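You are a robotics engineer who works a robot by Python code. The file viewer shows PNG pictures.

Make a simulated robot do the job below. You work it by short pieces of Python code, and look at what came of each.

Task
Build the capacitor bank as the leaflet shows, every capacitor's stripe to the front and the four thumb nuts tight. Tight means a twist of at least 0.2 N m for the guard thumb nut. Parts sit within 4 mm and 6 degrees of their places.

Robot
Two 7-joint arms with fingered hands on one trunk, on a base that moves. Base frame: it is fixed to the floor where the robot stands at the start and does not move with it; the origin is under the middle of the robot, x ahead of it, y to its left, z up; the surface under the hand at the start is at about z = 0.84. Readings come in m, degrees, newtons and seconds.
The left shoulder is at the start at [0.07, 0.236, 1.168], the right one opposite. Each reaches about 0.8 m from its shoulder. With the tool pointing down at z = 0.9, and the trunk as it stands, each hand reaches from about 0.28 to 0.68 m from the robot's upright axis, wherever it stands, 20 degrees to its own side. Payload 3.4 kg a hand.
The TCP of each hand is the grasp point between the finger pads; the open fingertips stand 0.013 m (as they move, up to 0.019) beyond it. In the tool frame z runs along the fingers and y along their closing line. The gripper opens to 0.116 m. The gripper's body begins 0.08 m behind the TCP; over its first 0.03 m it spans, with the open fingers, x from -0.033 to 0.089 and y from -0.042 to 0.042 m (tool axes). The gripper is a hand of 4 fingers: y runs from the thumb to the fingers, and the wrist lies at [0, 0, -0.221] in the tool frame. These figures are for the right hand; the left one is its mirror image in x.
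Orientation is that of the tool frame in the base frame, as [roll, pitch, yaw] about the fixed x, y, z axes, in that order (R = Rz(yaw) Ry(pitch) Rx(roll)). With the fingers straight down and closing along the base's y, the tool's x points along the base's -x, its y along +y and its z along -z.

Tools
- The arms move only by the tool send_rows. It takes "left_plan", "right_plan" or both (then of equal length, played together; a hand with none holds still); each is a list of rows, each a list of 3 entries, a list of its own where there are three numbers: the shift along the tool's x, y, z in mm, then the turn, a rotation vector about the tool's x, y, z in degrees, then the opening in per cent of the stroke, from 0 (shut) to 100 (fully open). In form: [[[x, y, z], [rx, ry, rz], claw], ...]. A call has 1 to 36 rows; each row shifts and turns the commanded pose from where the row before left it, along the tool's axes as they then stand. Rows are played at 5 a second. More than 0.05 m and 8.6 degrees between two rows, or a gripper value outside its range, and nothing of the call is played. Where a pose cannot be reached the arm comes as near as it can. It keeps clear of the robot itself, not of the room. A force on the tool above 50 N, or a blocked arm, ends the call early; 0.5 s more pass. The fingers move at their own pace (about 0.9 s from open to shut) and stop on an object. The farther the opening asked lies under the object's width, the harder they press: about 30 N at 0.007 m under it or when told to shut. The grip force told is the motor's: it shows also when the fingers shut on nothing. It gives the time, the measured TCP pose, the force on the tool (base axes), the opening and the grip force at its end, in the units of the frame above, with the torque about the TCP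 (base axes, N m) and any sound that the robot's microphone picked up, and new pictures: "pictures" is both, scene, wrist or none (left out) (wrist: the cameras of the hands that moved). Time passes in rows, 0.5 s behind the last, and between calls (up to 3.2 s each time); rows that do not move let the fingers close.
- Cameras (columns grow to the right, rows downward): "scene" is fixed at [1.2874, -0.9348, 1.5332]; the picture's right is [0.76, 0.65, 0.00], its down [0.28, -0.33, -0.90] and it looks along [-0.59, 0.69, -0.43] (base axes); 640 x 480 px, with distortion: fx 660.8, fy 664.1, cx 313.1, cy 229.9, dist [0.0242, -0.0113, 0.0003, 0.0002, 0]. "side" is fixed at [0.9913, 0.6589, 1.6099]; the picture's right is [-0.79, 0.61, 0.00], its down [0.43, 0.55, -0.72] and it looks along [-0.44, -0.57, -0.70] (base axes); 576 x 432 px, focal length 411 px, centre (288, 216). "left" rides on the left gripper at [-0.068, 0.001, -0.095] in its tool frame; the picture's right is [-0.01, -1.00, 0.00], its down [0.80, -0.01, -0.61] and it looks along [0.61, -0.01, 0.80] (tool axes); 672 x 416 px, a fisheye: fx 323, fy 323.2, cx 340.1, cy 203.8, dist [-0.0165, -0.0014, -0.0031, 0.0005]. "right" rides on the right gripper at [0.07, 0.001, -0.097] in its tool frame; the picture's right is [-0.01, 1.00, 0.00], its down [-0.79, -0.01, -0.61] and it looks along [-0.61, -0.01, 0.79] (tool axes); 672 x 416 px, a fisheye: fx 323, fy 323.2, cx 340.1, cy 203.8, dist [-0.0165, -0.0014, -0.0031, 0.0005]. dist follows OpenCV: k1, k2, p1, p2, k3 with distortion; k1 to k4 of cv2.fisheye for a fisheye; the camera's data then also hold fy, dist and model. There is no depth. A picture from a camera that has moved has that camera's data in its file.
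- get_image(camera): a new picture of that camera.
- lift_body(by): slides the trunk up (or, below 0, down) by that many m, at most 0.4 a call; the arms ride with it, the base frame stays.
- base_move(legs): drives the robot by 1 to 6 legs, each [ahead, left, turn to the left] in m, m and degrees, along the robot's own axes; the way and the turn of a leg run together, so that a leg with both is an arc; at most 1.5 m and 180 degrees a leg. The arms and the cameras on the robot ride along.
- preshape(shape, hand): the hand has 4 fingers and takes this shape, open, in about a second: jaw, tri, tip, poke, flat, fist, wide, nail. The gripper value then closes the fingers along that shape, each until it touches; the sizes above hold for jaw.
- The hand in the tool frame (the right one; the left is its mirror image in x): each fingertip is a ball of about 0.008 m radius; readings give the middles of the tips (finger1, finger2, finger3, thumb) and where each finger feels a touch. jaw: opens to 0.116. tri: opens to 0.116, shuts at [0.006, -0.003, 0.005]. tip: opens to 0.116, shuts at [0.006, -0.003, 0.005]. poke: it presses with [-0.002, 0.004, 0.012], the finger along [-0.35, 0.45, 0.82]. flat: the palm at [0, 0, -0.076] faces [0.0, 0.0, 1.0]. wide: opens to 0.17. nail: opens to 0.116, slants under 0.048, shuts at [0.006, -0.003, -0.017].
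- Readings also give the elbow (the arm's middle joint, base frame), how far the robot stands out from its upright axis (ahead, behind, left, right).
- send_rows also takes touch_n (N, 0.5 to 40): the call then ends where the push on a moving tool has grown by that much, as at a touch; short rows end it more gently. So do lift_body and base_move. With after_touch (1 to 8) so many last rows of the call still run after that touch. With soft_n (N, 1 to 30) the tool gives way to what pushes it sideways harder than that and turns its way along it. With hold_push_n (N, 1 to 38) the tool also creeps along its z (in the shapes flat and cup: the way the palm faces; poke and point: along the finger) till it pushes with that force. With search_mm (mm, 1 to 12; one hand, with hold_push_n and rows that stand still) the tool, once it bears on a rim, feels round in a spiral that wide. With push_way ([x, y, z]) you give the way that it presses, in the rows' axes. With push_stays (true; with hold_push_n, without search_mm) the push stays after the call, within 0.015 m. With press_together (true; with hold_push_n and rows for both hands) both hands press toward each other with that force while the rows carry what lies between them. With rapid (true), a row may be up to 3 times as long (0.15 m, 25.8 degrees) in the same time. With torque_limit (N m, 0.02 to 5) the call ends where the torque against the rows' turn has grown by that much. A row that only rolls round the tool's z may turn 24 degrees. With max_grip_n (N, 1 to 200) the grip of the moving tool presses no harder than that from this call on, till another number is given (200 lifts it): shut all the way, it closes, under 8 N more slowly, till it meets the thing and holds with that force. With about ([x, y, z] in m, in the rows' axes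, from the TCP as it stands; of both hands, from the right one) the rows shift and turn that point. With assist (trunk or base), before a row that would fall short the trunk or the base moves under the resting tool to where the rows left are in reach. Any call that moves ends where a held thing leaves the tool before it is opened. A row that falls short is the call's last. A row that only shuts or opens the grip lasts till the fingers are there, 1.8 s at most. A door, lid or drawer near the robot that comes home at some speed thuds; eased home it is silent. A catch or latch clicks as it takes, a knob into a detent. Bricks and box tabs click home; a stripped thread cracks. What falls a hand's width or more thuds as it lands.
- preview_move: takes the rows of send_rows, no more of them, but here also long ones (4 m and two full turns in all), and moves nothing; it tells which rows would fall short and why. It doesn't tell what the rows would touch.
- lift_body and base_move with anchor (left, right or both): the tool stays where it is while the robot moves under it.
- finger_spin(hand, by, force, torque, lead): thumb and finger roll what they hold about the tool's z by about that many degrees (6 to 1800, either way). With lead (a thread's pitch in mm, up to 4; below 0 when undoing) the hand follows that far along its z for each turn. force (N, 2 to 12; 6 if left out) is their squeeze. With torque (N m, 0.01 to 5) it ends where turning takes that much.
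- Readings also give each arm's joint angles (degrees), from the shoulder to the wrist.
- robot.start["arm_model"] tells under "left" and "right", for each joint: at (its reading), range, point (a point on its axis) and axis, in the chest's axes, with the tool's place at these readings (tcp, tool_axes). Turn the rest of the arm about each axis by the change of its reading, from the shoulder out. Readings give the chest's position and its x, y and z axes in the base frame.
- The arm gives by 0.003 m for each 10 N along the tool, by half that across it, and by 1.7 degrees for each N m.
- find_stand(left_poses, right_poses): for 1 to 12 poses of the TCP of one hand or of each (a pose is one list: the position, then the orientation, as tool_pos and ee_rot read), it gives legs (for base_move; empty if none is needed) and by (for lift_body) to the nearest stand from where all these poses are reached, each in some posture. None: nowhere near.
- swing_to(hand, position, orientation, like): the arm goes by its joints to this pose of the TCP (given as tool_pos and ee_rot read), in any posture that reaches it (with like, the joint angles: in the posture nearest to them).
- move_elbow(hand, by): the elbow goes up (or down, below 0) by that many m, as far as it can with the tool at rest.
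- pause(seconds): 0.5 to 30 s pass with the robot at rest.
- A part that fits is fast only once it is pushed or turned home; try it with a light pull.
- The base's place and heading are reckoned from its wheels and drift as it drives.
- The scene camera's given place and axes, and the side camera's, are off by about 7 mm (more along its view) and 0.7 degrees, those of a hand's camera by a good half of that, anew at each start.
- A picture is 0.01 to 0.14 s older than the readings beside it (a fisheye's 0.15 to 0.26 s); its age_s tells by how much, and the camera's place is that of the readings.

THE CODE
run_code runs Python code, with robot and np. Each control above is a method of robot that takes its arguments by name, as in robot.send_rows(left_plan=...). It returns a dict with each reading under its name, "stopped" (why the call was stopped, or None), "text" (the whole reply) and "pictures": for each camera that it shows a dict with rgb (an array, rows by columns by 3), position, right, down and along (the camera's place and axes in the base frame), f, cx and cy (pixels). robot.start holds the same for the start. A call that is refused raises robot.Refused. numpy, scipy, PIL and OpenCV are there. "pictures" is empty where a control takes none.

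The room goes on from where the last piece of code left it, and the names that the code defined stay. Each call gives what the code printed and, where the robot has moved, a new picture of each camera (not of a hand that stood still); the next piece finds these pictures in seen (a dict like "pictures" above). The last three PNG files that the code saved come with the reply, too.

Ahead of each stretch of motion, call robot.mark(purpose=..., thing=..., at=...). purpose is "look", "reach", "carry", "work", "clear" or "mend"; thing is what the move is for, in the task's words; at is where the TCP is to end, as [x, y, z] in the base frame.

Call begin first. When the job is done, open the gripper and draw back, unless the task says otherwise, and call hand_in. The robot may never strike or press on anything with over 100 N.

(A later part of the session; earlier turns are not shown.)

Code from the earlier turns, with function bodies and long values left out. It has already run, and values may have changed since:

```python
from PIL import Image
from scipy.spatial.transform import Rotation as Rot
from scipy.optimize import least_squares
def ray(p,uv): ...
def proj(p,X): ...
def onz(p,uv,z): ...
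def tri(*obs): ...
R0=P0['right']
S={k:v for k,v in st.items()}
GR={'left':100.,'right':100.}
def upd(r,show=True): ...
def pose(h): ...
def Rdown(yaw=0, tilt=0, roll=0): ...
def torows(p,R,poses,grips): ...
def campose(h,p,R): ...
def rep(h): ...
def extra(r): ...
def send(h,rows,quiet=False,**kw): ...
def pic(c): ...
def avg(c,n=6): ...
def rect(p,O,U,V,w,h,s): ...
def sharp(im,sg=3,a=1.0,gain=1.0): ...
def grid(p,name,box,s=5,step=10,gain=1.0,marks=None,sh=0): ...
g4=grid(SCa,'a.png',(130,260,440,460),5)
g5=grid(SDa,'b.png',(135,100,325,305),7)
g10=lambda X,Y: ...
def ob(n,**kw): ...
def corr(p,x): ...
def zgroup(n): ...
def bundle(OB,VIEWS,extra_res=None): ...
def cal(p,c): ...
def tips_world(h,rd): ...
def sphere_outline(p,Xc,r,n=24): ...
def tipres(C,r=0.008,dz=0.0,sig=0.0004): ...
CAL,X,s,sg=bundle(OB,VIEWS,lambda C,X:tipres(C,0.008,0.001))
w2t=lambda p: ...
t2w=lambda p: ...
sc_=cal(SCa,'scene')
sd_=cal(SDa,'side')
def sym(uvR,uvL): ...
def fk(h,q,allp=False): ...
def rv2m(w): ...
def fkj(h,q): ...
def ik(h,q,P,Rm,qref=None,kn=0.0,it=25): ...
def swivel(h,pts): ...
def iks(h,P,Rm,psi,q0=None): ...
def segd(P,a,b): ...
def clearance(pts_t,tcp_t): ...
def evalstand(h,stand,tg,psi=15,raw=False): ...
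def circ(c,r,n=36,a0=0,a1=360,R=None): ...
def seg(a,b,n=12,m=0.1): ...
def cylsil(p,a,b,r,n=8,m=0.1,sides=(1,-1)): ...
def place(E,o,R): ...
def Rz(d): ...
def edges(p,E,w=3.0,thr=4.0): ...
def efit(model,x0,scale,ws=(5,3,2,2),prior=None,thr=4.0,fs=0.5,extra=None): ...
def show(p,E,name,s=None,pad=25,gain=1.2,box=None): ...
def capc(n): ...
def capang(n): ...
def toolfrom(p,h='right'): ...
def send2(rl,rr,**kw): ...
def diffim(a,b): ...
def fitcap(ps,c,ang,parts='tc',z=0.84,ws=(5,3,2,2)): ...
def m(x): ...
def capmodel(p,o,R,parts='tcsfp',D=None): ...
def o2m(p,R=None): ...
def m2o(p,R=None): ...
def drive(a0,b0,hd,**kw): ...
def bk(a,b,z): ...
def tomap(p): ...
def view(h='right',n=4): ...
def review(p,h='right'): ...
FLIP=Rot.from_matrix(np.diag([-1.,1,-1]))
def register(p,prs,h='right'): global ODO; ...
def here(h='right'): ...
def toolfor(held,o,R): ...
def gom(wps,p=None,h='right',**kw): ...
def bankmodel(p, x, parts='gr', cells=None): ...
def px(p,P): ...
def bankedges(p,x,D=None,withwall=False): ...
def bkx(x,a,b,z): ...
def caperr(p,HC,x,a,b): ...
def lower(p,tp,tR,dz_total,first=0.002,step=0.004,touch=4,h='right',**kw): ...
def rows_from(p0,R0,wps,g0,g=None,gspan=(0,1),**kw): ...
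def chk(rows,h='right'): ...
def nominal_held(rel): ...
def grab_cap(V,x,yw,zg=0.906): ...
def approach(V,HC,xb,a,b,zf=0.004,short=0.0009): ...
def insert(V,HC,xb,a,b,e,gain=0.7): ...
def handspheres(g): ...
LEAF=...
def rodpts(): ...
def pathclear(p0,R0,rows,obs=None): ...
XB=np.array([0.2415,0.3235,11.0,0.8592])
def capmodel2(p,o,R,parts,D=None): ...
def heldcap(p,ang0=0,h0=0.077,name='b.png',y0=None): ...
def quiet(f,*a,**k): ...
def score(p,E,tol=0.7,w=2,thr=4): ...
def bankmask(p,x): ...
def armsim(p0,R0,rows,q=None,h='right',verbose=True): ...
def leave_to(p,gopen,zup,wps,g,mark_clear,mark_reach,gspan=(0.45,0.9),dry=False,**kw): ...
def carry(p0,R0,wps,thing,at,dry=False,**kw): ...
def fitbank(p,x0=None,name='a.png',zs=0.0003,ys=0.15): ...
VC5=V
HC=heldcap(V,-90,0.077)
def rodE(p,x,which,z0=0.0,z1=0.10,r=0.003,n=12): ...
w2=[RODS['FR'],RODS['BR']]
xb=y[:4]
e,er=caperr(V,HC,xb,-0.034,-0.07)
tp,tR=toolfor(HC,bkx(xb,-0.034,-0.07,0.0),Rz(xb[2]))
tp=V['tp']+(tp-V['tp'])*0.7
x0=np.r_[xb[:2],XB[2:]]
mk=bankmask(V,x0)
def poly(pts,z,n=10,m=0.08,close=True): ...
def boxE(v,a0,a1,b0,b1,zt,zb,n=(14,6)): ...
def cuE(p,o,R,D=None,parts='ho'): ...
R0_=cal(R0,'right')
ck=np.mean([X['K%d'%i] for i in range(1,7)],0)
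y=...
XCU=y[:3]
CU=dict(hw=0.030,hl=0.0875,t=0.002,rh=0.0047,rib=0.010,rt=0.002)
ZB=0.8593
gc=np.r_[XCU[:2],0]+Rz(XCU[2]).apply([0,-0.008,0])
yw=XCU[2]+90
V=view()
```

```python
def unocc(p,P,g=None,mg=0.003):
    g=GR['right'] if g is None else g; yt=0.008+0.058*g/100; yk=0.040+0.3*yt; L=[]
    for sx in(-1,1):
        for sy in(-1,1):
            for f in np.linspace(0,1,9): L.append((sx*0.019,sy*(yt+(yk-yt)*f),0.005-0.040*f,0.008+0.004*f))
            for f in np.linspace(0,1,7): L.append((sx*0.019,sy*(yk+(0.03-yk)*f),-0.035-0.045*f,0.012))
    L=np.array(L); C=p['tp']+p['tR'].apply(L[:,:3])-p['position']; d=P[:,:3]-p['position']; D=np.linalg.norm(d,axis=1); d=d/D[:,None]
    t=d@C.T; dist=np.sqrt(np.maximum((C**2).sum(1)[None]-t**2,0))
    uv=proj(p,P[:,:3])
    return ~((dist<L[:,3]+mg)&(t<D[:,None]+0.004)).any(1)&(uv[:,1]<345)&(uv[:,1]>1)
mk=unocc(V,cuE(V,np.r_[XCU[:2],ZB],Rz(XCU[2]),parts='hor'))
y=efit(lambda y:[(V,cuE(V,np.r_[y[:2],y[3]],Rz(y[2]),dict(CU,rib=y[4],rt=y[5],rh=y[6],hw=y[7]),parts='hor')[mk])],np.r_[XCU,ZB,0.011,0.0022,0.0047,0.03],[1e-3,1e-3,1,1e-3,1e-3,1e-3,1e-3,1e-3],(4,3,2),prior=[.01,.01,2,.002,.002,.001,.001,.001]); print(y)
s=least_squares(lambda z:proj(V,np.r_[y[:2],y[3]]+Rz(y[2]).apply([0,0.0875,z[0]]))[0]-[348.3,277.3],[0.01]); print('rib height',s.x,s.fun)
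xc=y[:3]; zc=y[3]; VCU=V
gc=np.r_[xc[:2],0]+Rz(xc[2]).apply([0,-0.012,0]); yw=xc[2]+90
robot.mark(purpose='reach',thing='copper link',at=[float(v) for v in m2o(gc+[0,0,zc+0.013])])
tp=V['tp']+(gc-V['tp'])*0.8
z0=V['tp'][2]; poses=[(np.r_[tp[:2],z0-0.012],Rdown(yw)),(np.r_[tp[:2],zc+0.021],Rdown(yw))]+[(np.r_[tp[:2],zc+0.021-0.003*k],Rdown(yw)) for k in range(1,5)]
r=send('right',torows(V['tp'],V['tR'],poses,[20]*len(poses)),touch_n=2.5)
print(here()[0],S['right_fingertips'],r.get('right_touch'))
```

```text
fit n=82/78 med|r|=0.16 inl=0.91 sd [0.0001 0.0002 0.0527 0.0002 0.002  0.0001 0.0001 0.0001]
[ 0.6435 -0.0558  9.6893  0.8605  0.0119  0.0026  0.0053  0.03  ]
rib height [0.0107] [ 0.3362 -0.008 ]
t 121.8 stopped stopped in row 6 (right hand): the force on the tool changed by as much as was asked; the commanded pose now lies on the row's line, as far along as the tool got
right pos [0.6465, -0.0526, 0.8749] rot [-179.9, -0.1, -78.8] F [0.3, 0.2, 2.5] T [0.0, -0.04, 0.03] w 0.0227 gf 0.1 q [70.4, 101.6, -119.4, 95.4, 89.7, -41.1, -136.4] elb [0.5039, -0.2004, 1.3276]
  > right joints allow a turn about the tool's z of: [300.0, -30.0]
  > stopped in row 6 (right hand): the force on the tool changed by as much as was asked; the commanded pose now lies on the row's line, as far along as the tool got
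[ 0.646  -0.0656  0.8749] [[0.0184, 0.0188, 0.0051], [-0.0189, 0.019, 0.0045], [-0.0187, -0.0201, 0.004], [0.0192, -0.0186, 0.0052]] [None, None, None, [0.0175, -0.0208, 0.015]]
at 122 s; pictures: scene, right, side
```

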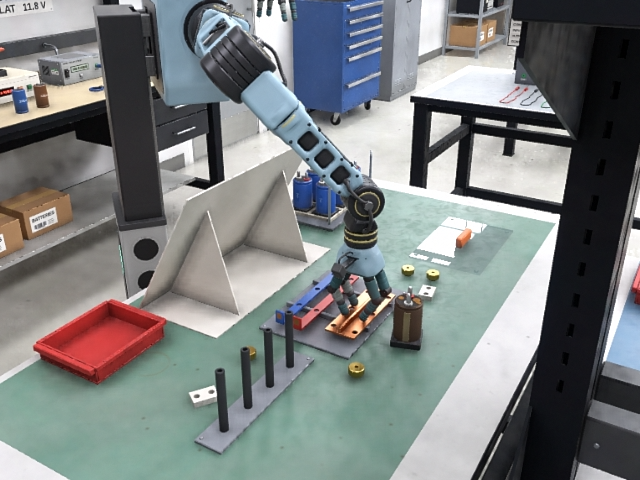

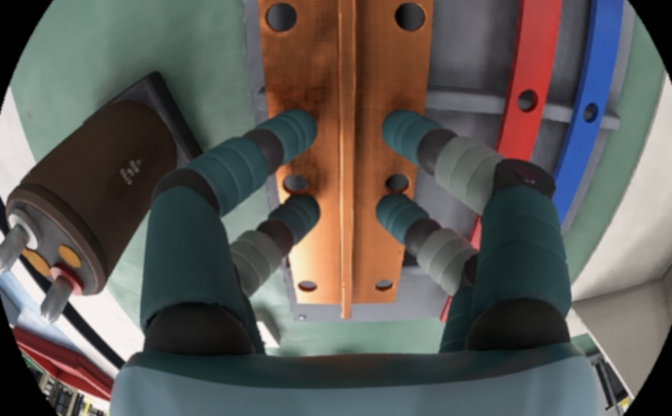

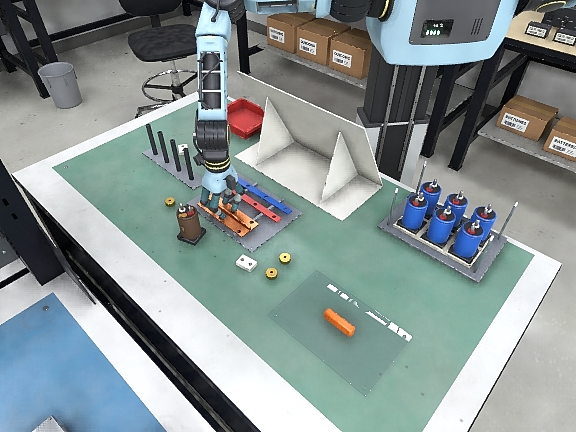

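```python
r=send('right',[[[0,0,-0.3],[0,0,0],10],[[0,0,0],[0,0,0],0],[[0,0,0],[0,0,0],0]]); print(S['right_fingertips'],r.get('right_touch'))
robot.mark(purpose='carry',thing='copper link',at=[float(v) for v in m2o(bkx(XB,0,-0.012,0.094))])
r=send('right',[[[0,0,-5],[0,0,0],0],[[0,0,-12],[0,0,0],0],[[0,0,-14],[0,0,0],0],[[0,0,-8],[0,0,0],0]]); print(S['right_fingertips'],r.get('right_touch'))
V=view()
CU=dict(hw=0.030,hl=0.0875,t=0.002,rh=0.0052,rib=0.011,rt=0.0026)
def heldfit(p,Efun,y0,rel,prior,ws=(8,5,3,2),name='b.png',g=None,mg=0.002):
    """y: origin in tool frame (3), tilts about own x,y (deg), yaw off rel"""
    def po(y): return np.array(y[:3]),FLIP*Rz(rel+y[5])*Rot.from_euler('xy',y[3:5],degrees=True)
    def E(y):
        o,R=po(y); return Efun(p,p['tp']+p['tR'].apply(o),p['tR']*R)
    y=np.array(y0,float); y00=y.copy()
    for w in(ws[:2],ws[2:]):
        mk=unocc(p,E(y),g,mg); y=efit(lambda y:[(p,E(y)[mk])],y,[1e-3]*3+[1]*3,w,extra=lambda y:(y-y00)/np.array(prior)*0.5)
    print('held',y)
    if name: show(p,E(y)[mk],name)
    return po(y),y
cuF=lambda p,o,R:cuE(p,o,R,parts='hor')
HK,yk=heldfit(V,cuF,[-0.011,0,0.0145,0,0,0],-90,[.004,.003,.002,3,3,3])
```

```text
t 124.1 stopped stopped in row 3 (right hand): the held thing left the tool; the commanded pose is now the measured one
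right pos [0.6462, -0.0526, 0.8798] rot [-179.8, -0.5, -79.2] F [0.2, 1.5, 5.0] T [-0.05, -0.01, -0.03] w 0.0062 gf 4.9 q [70.4, 102.6, -118.4, 96.3, 88.7, -42.3, -135.6] elb [0.5057, -0.2023, 1.3251]
  > right joints allow a turn about the tool's z of: [300.0, -30.0]
  > stopped in row 3 (right hand): the held thing left the tool; the commanded pose is now the measured one
[[0.0179, 0.0021, 0.0012], [-0.019, 0.0049, 0.0023], [-0.0184, -0.0084, 0.0031], [0.0192, -0.0087, 0.0045]] [[0.0184, -0.0008, 0.0061], None, [-0.0188, -0.0029, 0.0059], None]
t 125.3 stopped stopped in row 4 (right hand): the held thing left the tool; the commanded pose is now the measured one
right pos [0.6484, -0.0537, 0.8886] rot [-179.9, -0.5, -79.2] F [-0.3, 0.6, -0.1] T [0.0, 0.03, 0.0] w 0.0 gf 30.4 q [69.9, 104.1, -116.3, 97.4, 88.8, -44.1, -136.3] elb [0.4967, -0.2059, 1.3312]
  > right joints allow a turn about the tool's z of: [300.0, -30.0]
  > stopped in row 4 (right hand): the held thing left the tool; the commanded pose is now the measured one
[[0.0187, 0.0042, 0.0037], [-0.0189, 0.0041, 0.004], [-0.0195, -0.0047, 0.0043], [0.019, -0.0066, 0.0046]] None
fit n=72/102 med|r|=0.91 inl=0.42 sd [0.0002 0.0001 0.0003 0.1815 0.3394 0.073 ]
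fit n=55/96 med|r|=0.37 inl=0.60 sd [0.0001 0.0001 0.0003 0.1905 0.4048 0.0961]
held [-0.0102 -0.0007  0.0191  1.93   -0.1528  0.1784]
b.png box (237, 0, 452, 334) s 2.694610778443114
at 125 s; pictures: scene, right, side, b.png
```

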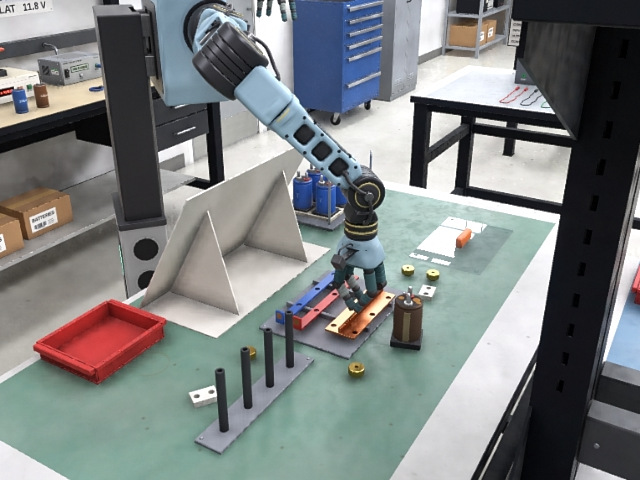

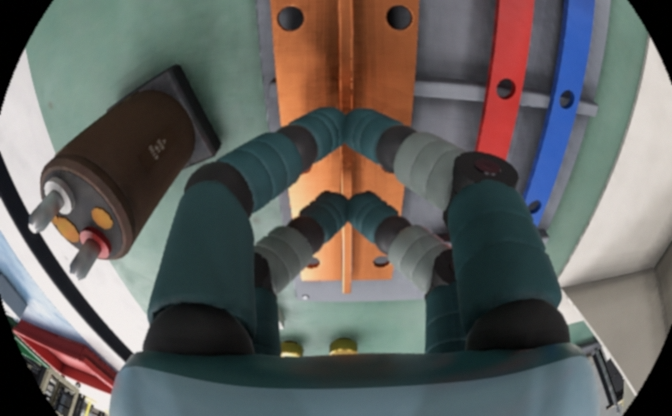

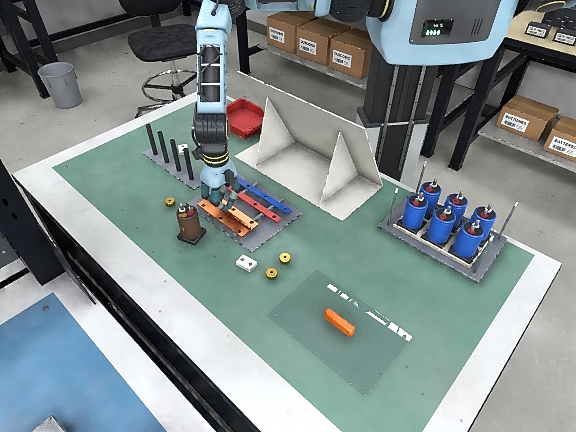

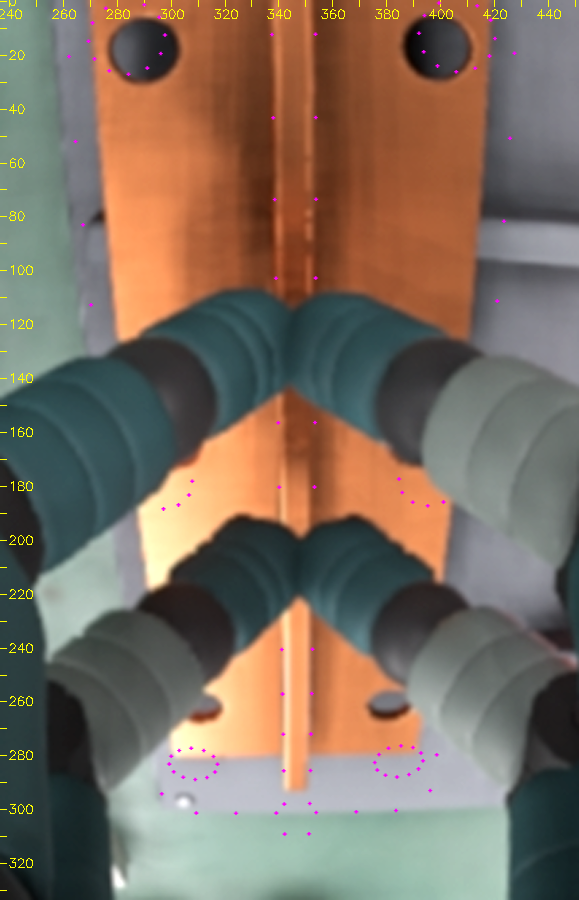

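```python
mk=unocc(V,cuE(V,np.r_[xc[:2],zc],Rz(xc[2]),parts='hor'),0)
y=efit(lambda y:[(V,cuE(V,np.r_[y[:2],y[3]],Rz(y[2]),parts='hor')[mk])],np.r_[xc,zc],[1e-3,1e-3,1,1e-3],(6,4,3,2),prior=[.01,.01,2,.002]); print(y,V['tp'],here()[0])
xc=y[:3]; zc=y[3]
gc=np.r_[xc[:2],0]+Rz(xc[2]).apply([0,-0.0005,0]); yw=xc[2]+90; z0=V['tp'][2]
robot.mark(purpose='mend',thing='copper link',at=[float(v) for v in m2o(gc+[0,0,zc+0.002])])
mid=(V['tp']+gc)/2
poses=[(np.r_[mid[:2],z0+0.002],Rdown(yw)),(np.r_[gc[:2],z0+0.002],Rdown(yw)),(np.r_[gc[:2],z0],Rdown(yw)),(np.r_[gc[:2],z0-0.004],Rdown(yw))]+[(np.r_[gc[:2],z],Rdown(yw)) for z in np.linspace(z0-0.009,zc+0.0035,4)]
r=send('right',torows(V['tp'],V['tR'],poses,[25,50,65,65,65,65,65,65]),touch_n=4,max_grip_n=15)
V=view(); mk=unocc(V,cuE(V,np.r_[xc[:2],zc],Rz(xc[2]),parts='hor'))
y=efit(lambda y:[(V,cuE(V,np.r_[y[:2],y[3]],Rz(y[2]),parts='hor')[mk])],np.r_[xc,zc],[1e-3,1e-3,1,1e-3],(8,6,4,3,2),prior=[.01,.01,2,.002]); 
print('link in tool',V['tR'].inv().apply(np.r_[y[:2],y[3]]-V['tp']),S['right_fingertips']); show(V,cuE(V,np.r_[y[:2],y[3]],Rz(y[2]),parts='hor')[mk],'a.png')
```

```text
fit n=81/77 med|r|=0.19 inl=0.90 sd [0.0001 0.0001 0.0473 0.0001]
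[ 0.645  -0.0551  9.6529  0.855 ] [ 0.6464 -0.0681  0.8914] [ 0.6479 -0.0668  0.8886]
t 128.2 stopped stopped in row 8 (right hand): the force on the tool changed by as much as was asked; the commanded pose now lies on the row's line, as far along as the tool got
right pos [0.6462, -0.0419, 0.8588] rot [-179.8, -0.3, -78.9] F [0.9, 0.2, 1.3] T [0.04, 0.07, 0.04] w 0.0772 gf 0.0 q [67.6, 97.2, -119.1, 92.8, 90.4, -38.7, -134.2] elb [0.5175, -0.1831, 1.3178]
  > right joints allow a turn about the tool's z of: [300.0, -30.0]
  > stopped in row 8 (right hand): the force on the tool changed by as much as was asked; the commanded pose now lies on the row's line, as far along as the tool got
fit n=112/110 med|r|=0.24 inl=0.91 sd [0.     0.0001 0.0451 0.0001]
link in tool [-0.0006  0.0016  0.0004] [[0.0181, 0.0461, 0.0056], [-0.0195, 0.0452, 0.0049], [-0.0201, -0.0464, 0.0052], [0.0191, -0.0456, 0.0044]]
a.png box (230, 0, 475, 349) s 2.5787965616045847
at 128 s; pictures: scene, right, side, a.png
```

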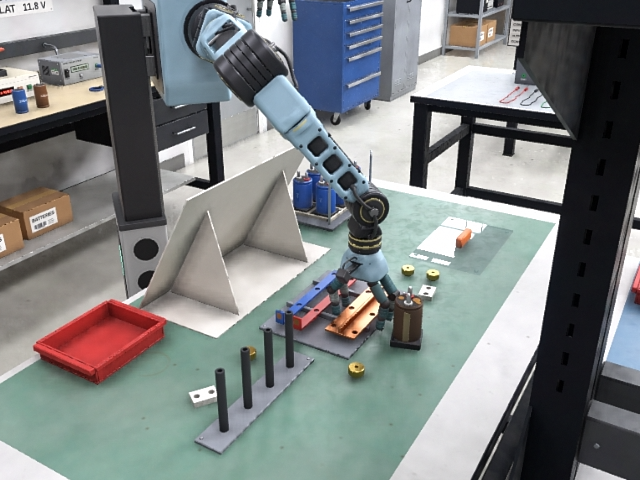

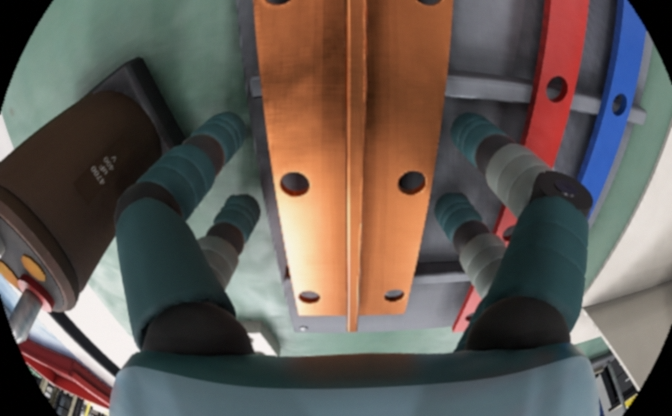

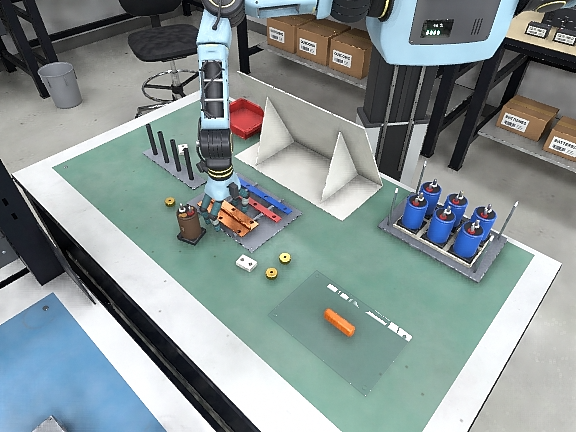

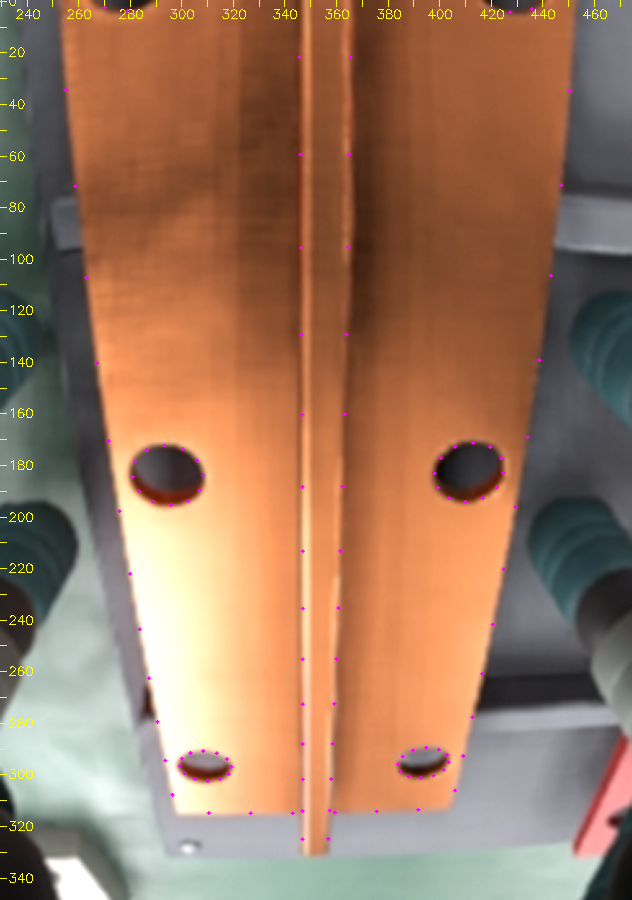

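```python
r=send('right',[[[0,1.0,-1.5],[0,0,0],58],[[0,0,0],[0,0,0],40],[[0,0,0],[0,0,0],40]],max_grip_n=15); print(S['right_fingertips'],r.get('right_touch'))
if r['stopped'] is None and S['right_grip_width']>0.05:
    robot.mark(purpose='carry',thing='copper link',at=[float(v) for v in m2o(bkx(XB,0,0,0.094))])
    r=send('right',[[[0,0,-5],[0,0,0],40],[[0,0,-12],[0,0,0],40],[[0,0,-14],[0,0,0],40],[[0,0,-8],[0,0,0],40]]); print(S['right_fingertips'],r.get('right_touch'))
    V=view(); HK,yk=heldfit(V,cuF,[-0.0006,0,0.003,0,0,0],-90,[.004,.003,.002,3,3,3],g=50)
```

```text
t 129.9 stopped None
right pos [0.6454, -0.0412, 0.8603] rot [-179.7, -0.4, -79.2] F [0.5, -0.5, 0.0] T [-0.01, -0.04, 0.02] w 0.0541 gf 15.0 q [67.5, 97.6, -118.9, 93.6, 89.4, -38.7, -133.4] elb [0.514, -0.1868, 1.3188]
  > right joints allow a turn about the tool's z of: [300.0, -40.0]
[[0.019, 0.0367, 0.0052], [-0.0189, 0.0358, 0.0052], [-0.0192, -0.035, 0.005], [0.0189, -0.0353, 0.0033]] [[0.0191, 0.0296, 0.0033], [-0.0187, 0.0314, 0.0039], [-0.0192, -0.0291, 0.0042], [0.019, -0.03, 0.0045]]
t 131.8 stopped stopped in row 4 (right hand): the held thing left the tool; the commanded pose is now the measured one
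right pos [0.646, -0.0406, 0.9028] rot [-179.9, -0.2, -79.1] F [0.0, 0.8, 0.3] T [0.03, 0.0, -0.03] w 0.049 gf 0.0 q [68.6, 104.9, -112.2, 100.2, 87.3, -46.8, -133.7] elb [0.5001, -0.2088, 1.3359]
  > right joints allow a turn about the tool's z of: [300.0, -40.0]
  > stopped in row 4 (right hand): the held thing left the tool; the commanded pose is now the measured one
[[0.0187, 0.0307, 0.004], [-0.0192, 0.031, 0.0046], [-0.0189, -0.0374, 0.0047], [0.0199, -0.0325, 0.003]] None
fit n=38/106 med|r|=1.05 inl=0.47 sd [0.0003 0.0001 0.0005 0.3303 0.3599 0.1666]
fit n=26/110 med|r|=0.24 inl=0.77 sd [0.0002 0.0001 0.0004 0.313  0.3948 0.1677]
held [-0.0011 -0.0012  0.0039  0.315  -3.7873  0.8524]
b.png box (217, 0, 460, 345) s 2.608695652173913
at 132 s; pictures: scene, right, side, b.png
```

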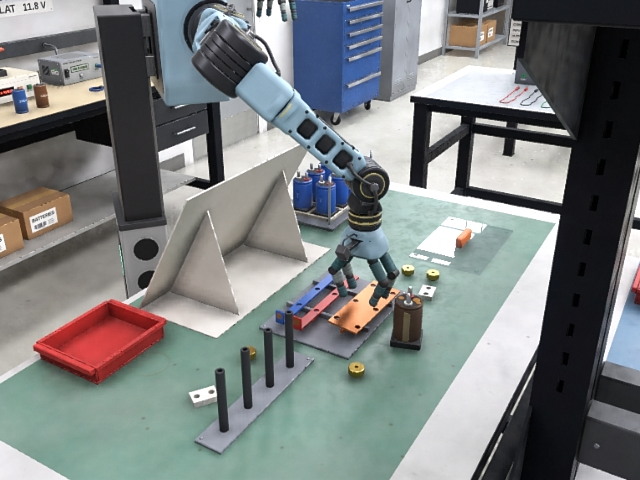

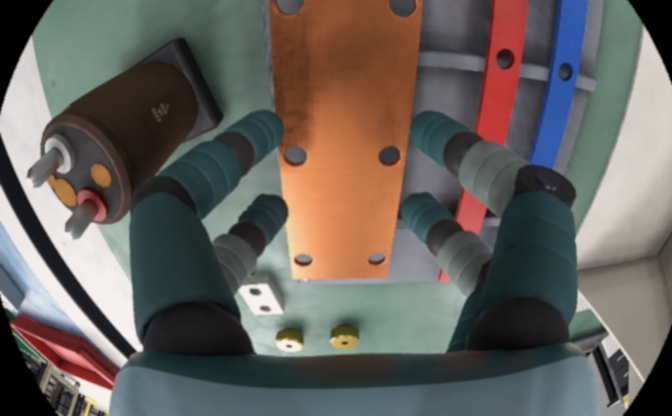

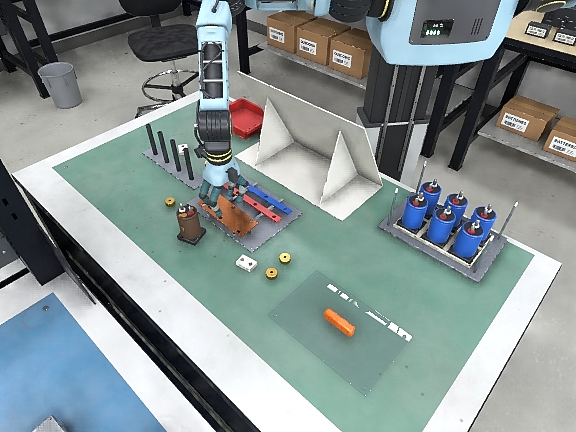

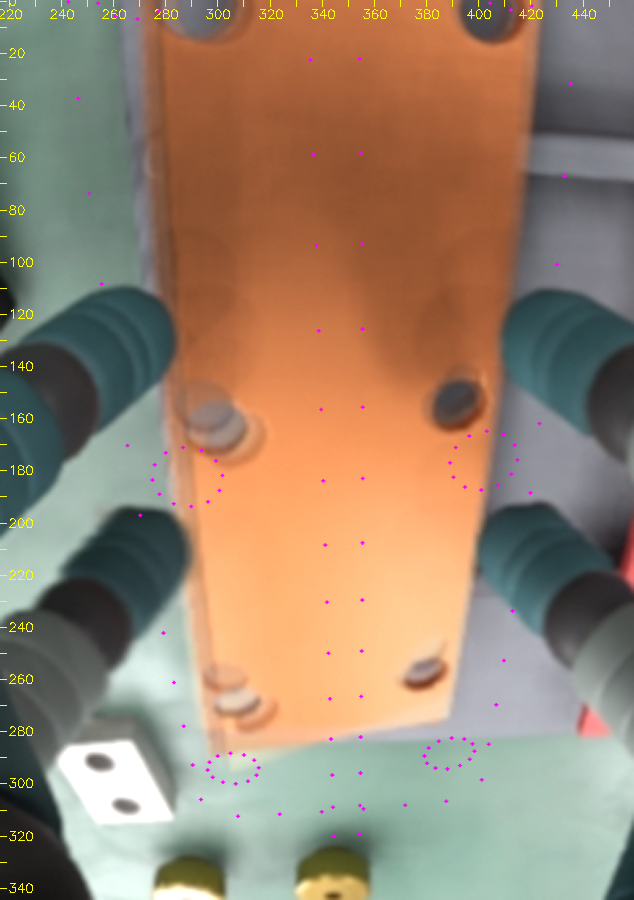

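```python
r=upd(robot.pause(seconds=1.0)); rep('right'); extra(r)
V=view(); SCc=cal(avg('scene',6),'scene'); SDc=cal(avg('side',6),'side')
ga=grid(SCc,'a.png',(270,255,440,365),7,sh=0.5); gb=grid(SDc,'b.png',(170,160,310,270),8,sh=0.5); gc_=grid(V,'c.png',(200,0,620,350),3)
```

```text
t 133.5 stopped None
right pos [0.6462, -0.0406, 0.9025] rot [-179.8, -0.4, -79.1] F [-1.0, -0.5, 1.1] T [0.0, -0.01, 0.03] w 0.0466 gf 0.0 q [68.6, 104.9, -112.2, 100.1, 87.4, -46.8, -133.8] elb [0.5001, -0.2088, 1.3359]
at 134 s; pictures: scene, side, a.png, b.png, c.png
```

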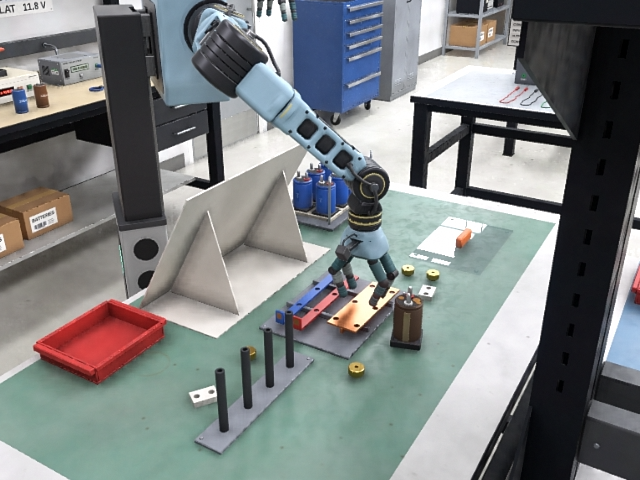

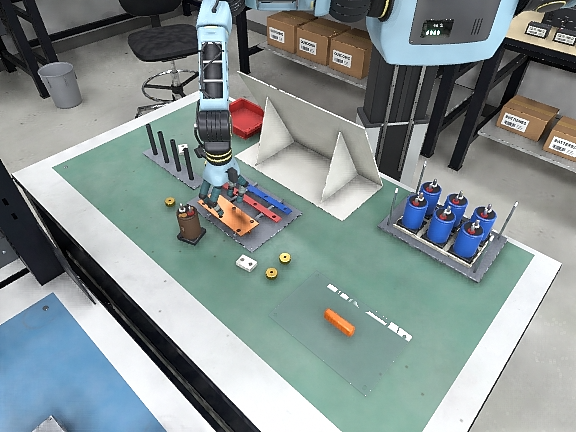

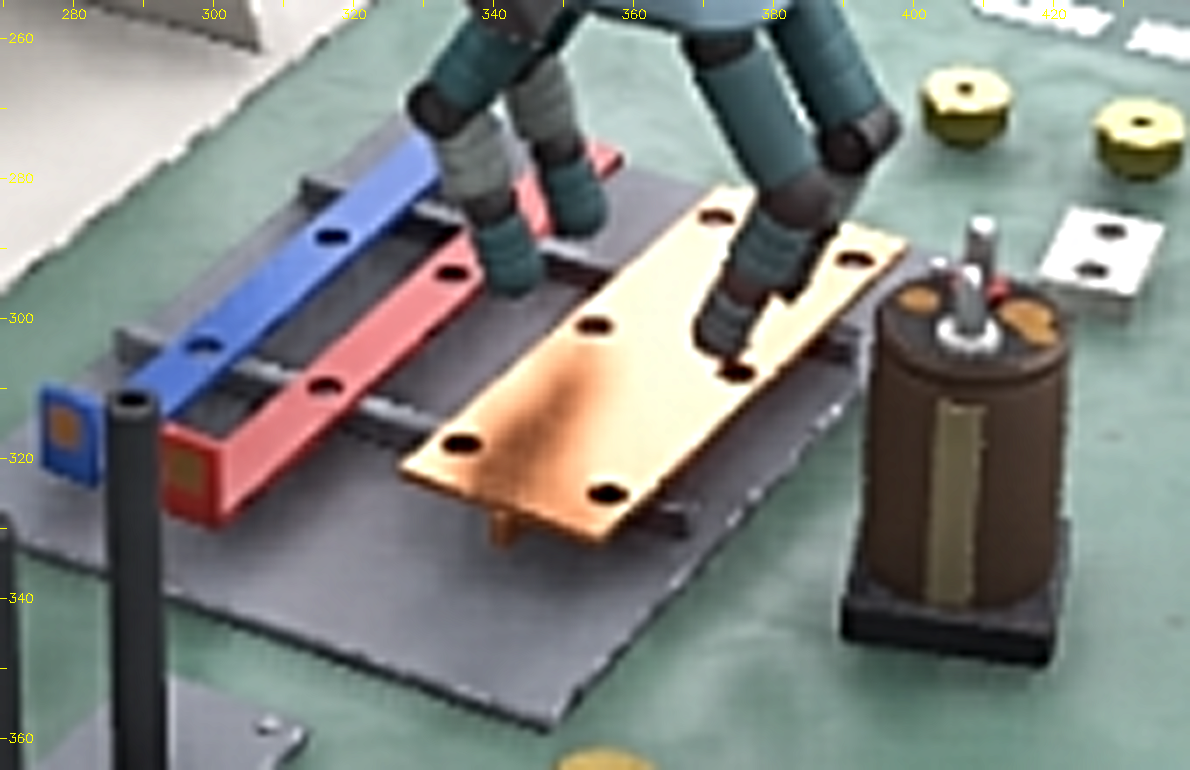

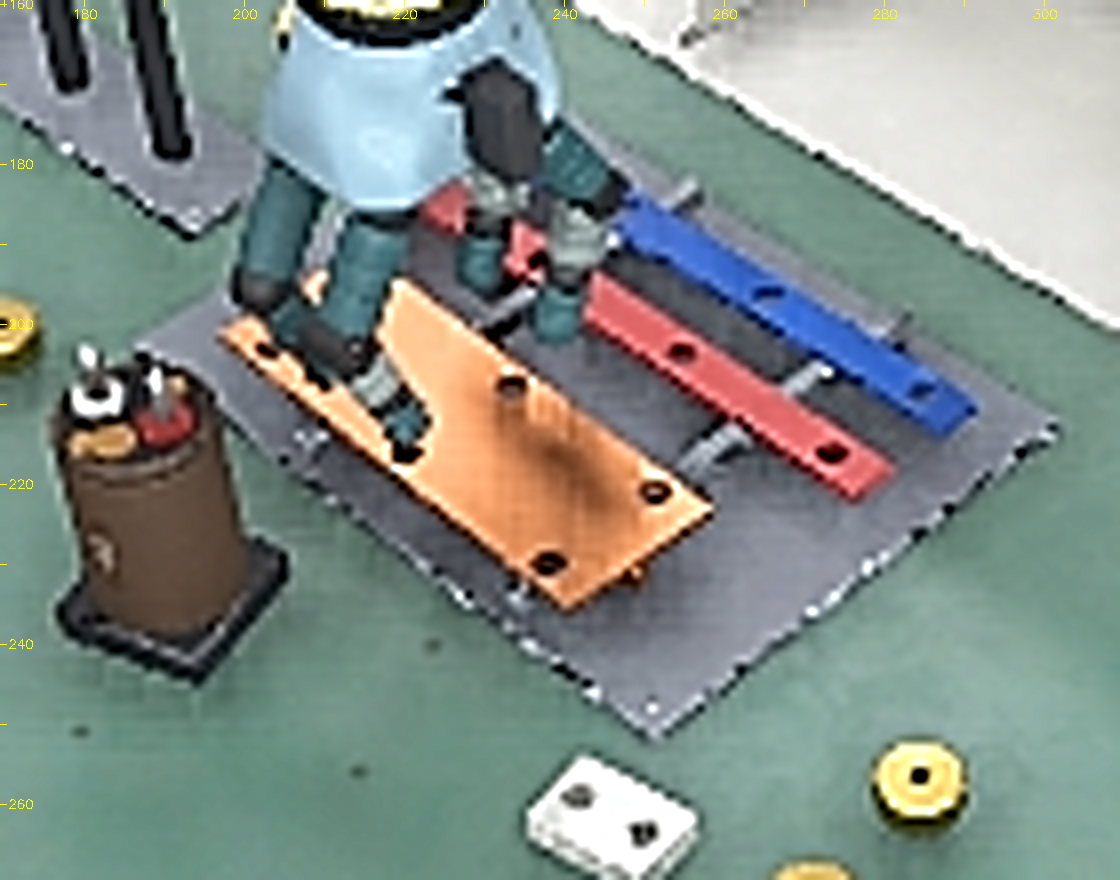

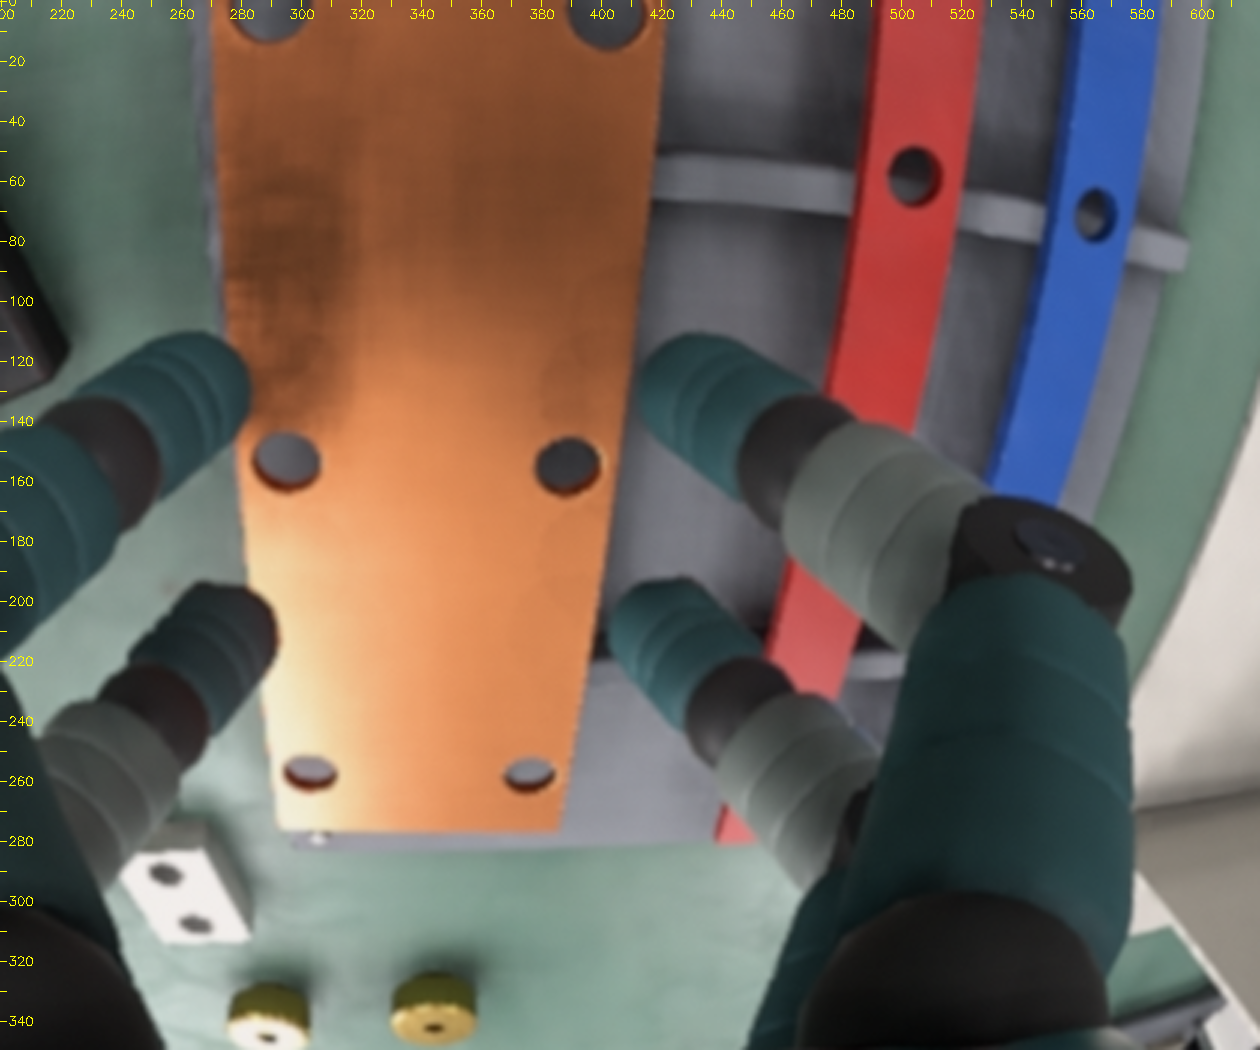

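```python
def intool(p,uv,xp):
    d=p['tR'].inv().apply(ray(p,uv)[0]); o=p['tR'].inv().apply(p['position']-p['tp']); return o+d*(xp-o[0])/d[0]
print('camera in tool',V['tR'].inv().apply(V['position']-V['tp']))
for g_,kn,rg in[(0,(487,165),(395,141)),(20,(531,175),(438,147)),(29,(537,177),(455,150)),(40,(549,179),(463,152)),(66,(560,184),(495,148)),(100,(558,184),(527,148))]:
    print(g_,'knuckle',intool(V,kn,0.031),'last joint',intool(V,rg,0.027))
E0=cuE(V,np.r_[xc[:2],0.871],Rz(xc[2]),parts='ho'); 
hs=[(293,-3),(402,0),(295,153.3),(388.7,154.7),(303,257),(376,257.3)]; hm=np.array([[0.022,-0.07,0],[-0.022,-0.07,0],[0.022,0,0],[-0.022,0,0],[0.022,0.07,0],[-0.022,0.07,0]])
def PO(y): return np.array(y[:3]),Rz(y[5])*Rot.from_euler('xy',y[3:5],degrees=True)
s=least_squares(lambda y:(proj(V,PO(y)[0]+PO(y)[1].apply(hm[2:]))-np.array(hs[2:])).ravel().tolist()+[y[3],y[4]],np.r_[xc[:2],0.871,0,0,9.6],x_scale=[1e-3]*3+[1]*3); y=s.x; print(y)
mk=unocc(V,cuE(V,*PO(y),parts='ho'))
y=efit(lambda y:[(V,cuE(V,*PO(y),parts='ho')[mk])],y,[1e-3]*3+[1]*3,(5,3,2)); print(y,w2t(y[:3])); YL=y
show(V,cuE(V,*PO(y),parts='ho')[mk],'a.png')
print('rack rib',w2t(onz(V,[(420,57),(595,85),(420,223),(490,221)],0.857)))
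print('rack left edge',w2t(onz(V,[(310,283),(430,281)],0.844)), 'screw',w2t(onz(V,(306,279),0.846)))
```

```text
camera in tool [ 0.0666 -0.0024 -0.0991]
0 knuckle [ 0.031   0.0314 -0.0386] last joint [ 0.027   0.0122 -0.0197]
20 knuckle [ 0.031   0.0421 -0.0424] last joint [ 0.027   0.0238 -0.0227]
29 knuckle [ 0.031   0.0435 -0.0432] last joint [ 0.027   0.0284 -0.0242]
40 knuckle [ 0.031   0.0468 -0.0439] last joint [ 0.027   0.0304 -0.0252]
66 knuckle [ 0.031   0.0492 -0.0459] last joint [ 0.027   0.042  -0.0219]
100 knuckle [ 0.031   0.0485 -0.046 ] last joint [ 0.027   0.0543 -0.0205]
[ 0.645  -0.0478  0.8713 -0.1187 -0.228   8.0775]
fit n=83/84 med|r|=0.17 inl=0.95 sd [0.0001 0.0001 0.0002 0.1289 0.2719 0.0535]
[ 0.6447 -0.0474  0.8713 -0.0117 -0.5157  7.9658] [ 0.623  -0.1728  0.8713]
a.png box (244, 0, 446, 301) s 2.990033222591362
rack rib [[ 0.5856 -0.2161  0.857 ]
 [ 0.4757 -0.2133  0.857 ]
 [ 0.5771 -0.1163  0.857 ]
 [ 0.5289 -0.1154  0.857 ]]
rack left edge [[ 0.653  -0.0453  0.844 ]
 [ 0.5565 -0.042   0.844 ]] screw [ 0.6551 -0.0528  0.846 ]
at 134 s; pictures: a.png
```

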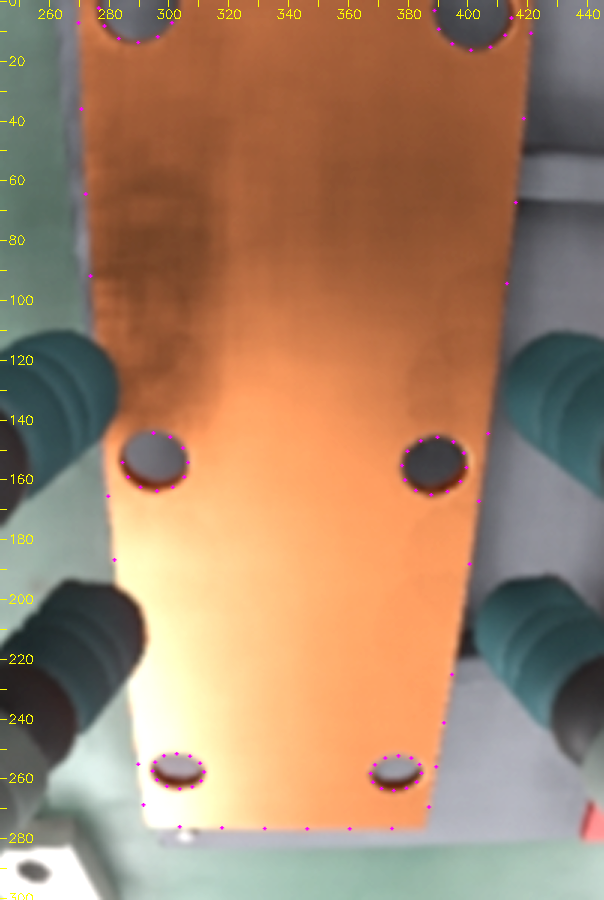

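```python
oL,RL=PO(YL); yL=YL[5]
def Mpose(M,yaw,rho):
    R=Rdown(yaw,0,rho); return np.array(M)-R.apply([0,0,0.005]),R
def lk(a,b,z,o=None,yaw=None): return (oL if o is None else o)+Rz(yL if yaw is None else yaw).apply([a,b,z])
pre=Mpose(lk(0,0.0875+0.022,0.003),yL,-55); ins=Mpose(lk(0,0.0875-0.018,-0.001),yL,-55)
w1=[(V['tp']+[0,0,0.03],V['tR'],0.02),Mpose(lk(0,0.10,0.075),yL+25,-35)+(0.03,),Mpose(lk(0,0.0875+0.026,0.03),yL,-55)+(0.015,),pre]
rows1=rows_from(V['tp'],V['tR'],w1,40,19,(0.2,0.7),w=8.2,ease=3); print(len(rows1))
brown=np.array([t2w([0.755+0.027*np.cos(t),-0.145+0.027*np.sin(t),z]) for t in np.linspace(0,6.28,12) for z in np.linspace(0.84,0.945,12)])
print('brown at',w2t(onz(SCc,ga(968,335),0.926)),w2t(onz(SDc,gb(128,408),0.924)))
tab=np.array([t2w([a,b,0.844]) for a in np.arange(0.42,0.8,0.004) for b in np.arange(-0.3,0.4,0.004)])
OBS=dict(leaf=LEAF,rods=rodpts(),brown=brown,table=tab)
pathclear(V['tp'],V['tR'],rows1,OBS); _,q=armsim(V['tp'],V['tR'],rows1); print(robot.preview_move(right_plan=rows1)['text'].split('\n')[0])
def liftarc():
    W=[]
    for th in(8,20,35,50,65,78):
        M=lk(0,-0.0875+0.157*np.cos(np.radians(th)),-0.001-0.016*min(1,th/20)+0.004*min(1,th/20)+0.157*np.sin(np.radians(th))+0.004*min(1,th/20))
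        W.append(Mpose(M,yL,-min(55,90-th))+(0.02,))
    return W
END=t2w([0.53,0.31,0.84])
w2_=liftarc()+[Mpose(lk(-0.02,-0.04,0.19),yL+1,0)+(0.03,),Mpose(END+[0,0,0.21],11.3,0)+(0.03,),Mpose(END+[0,0,0.17],11.3,0)]
rows2=rows_from(*ins,w2_,0,w=7,v=0.035); print(len(rows2)); pathclear(*ins,rows2,OBS); _,q=armsim(*ins,rows2,q)
w3=[Mpose(END+Rz(11.3).apply([0,-0.157*np.cos(np.radians(th)),0.157*np.sin(np.radians(th))]),11.3,min(50,90-th))+(0.02,) for th in(80,65,50,35,20,7)]
s3=w2_[-1]; rows3=rows_from(*s3,w3,0,w=7,v=0.03); print(len(rows3)); pathclear(*s3,rows3,OBS); _,q=armsim(*s3,rows3,q)
```

```text
17
brown at [ 0.7243 -0.2157  0.926 ] [ 0.7201 -0.2065  0.924 ]
clearance mm,row,sphere {'leaf': (133, 9, 27), 'rods': (207, 12, 27), 'brown': (50, 0, 3), 'table': (7, 16, 18)}
arm clearance mm 87 row 16 Dmax 0.539 q end [  59.   43. -105.   55.   72. -100.  -17.] psi 23 elbow [ 0.5142 -0.0675  1.2074]
every row is in reach
28
clearance mm,row,sphere {'leaf': (97, 18, 28), 'rods': (149, 27, 19), 'brown': (77, 2, 1), 'table': (16, 0, 21)}
arm clearance mm 105 row 0 Dmax 0.515 q end [ 81.  31. -92.  75.  84. -81.   3.] psi 0 elbow [0.5175 0.0093 1.2851]
12
clearance mm,row,sphere {'leaf': (84, 7, 27), 'rods': (80, 7, 28), 'brown': (179, 11, 27), 'table': (1, 11, 0)}
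arm clearance mm 79 row 11 Dmax 0.479 q end [ 37.  72. -92.  98.  52.   7.   6.] psi 26 elbow [ 0.5014 -0.2143  1.2372]
at 134 s; pictures: scene, side
```

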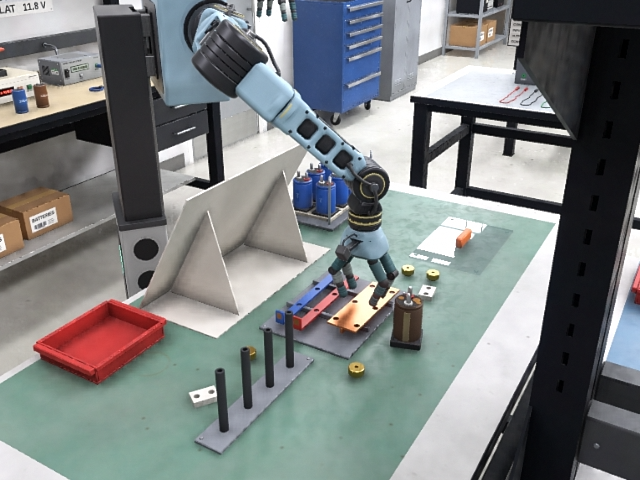

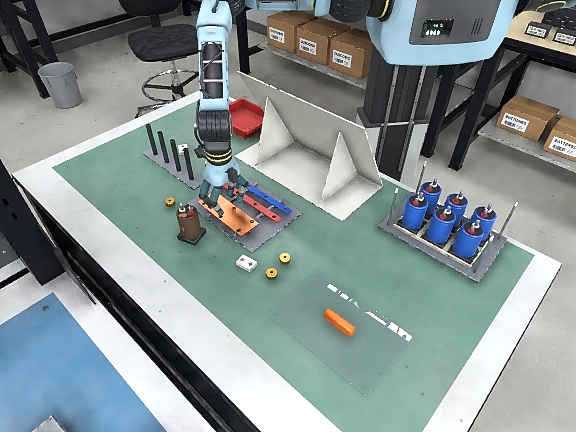

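```python
brown=np.array([t2w([0.722+0.027*np.cos(t),-0.211+0.027*np.sin(t),z]) for t in np.linspace(0,6.28,12) for z in np.linspace(0.84,0.945,12)]); OBS['brown']=brown
pre=Mpose(lk(0,0.0875+0.022,0.005),yL,-55); w1[-1]=pre
rows1=rows_from(V['tp'],V['tR'],w1,40,19,(0.2,0.7),w=8.2,ease=3); cl=pathclear(V['tp'],V['tR'],rows1,OBS); assert cl['brown'][0]>8
robot.mark(purpose='mend',thing='copper link',at=[float(v) for v in m2o(ins[0])])
r=send('right',rows1); V=view(); print(V['tp']-pre[0],S['right_fingertips'])
mk=unocc(V,cuE(V,*PO(YL),parts='ho'))
y=efit(lambda y:[(V,cuE(V,*PO(y),parts='ho')[mk])],YL,[1e-3]*3+[1]*3,(8,5,3,2),prior=[.005,.005,.005,1,2,1]); print(y,YL)
show(V,cuE(V,*PO(y),parts='ho')[mk],'a.png',pad=70)
```

```text
clearance mm,row,sphere {'leaf': (133, 9, 27), 'rods': (207, 12, 27), 'brown': (18, 0, 15), 'table': (9, 16, 18)}
t 134.2 stopped stopped in row 2 (right hand): the held thing left the tool; the commanded pose is now the measured one
right pos [0.6461, -0.0404, 0.9026] rot [-179.8, -0.4, -79.1] F [-0.5, -0.8, 0.0] T [0.0, 0.01, 0.03] w 0.0466 gf 0.0 q [68.2, 104.9, -111.9, 100.1, 87.5, -46.7, -133.7] elb [0.5001, -0.2088, 1.3359]
  > right joints allow a turn about the tool's z of: [300.0, -40.0]
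  > stopped in row 2 (right hand): the held thing left the tool; the commanded pose is now the measured one
[ 0.0142 -0.1192  0.0258] [[0.0187, 0.0307, 0.004], [-0.0192, 0.031, 0.0046], [-0.0184, -0.0307, 0.0038], [0.0186, -0.0315, 0.0039]]
fit n=60/56 med|r|=0.14 inl=0.97 sd [0.0001 0.0001 0.0002 0.1578 0.3378 0.058 ]
[ 0.645  -0.0473  0.8689  0.0857 -0.5371  7.8944] [ 0.6447 -0.0474  0.8713 -0.0117 -0.5157  7.9658]
a.png box (200, 0, 488, 343) s 2.623906705539359
at 134 s; pictures: scene, side, a.png
```

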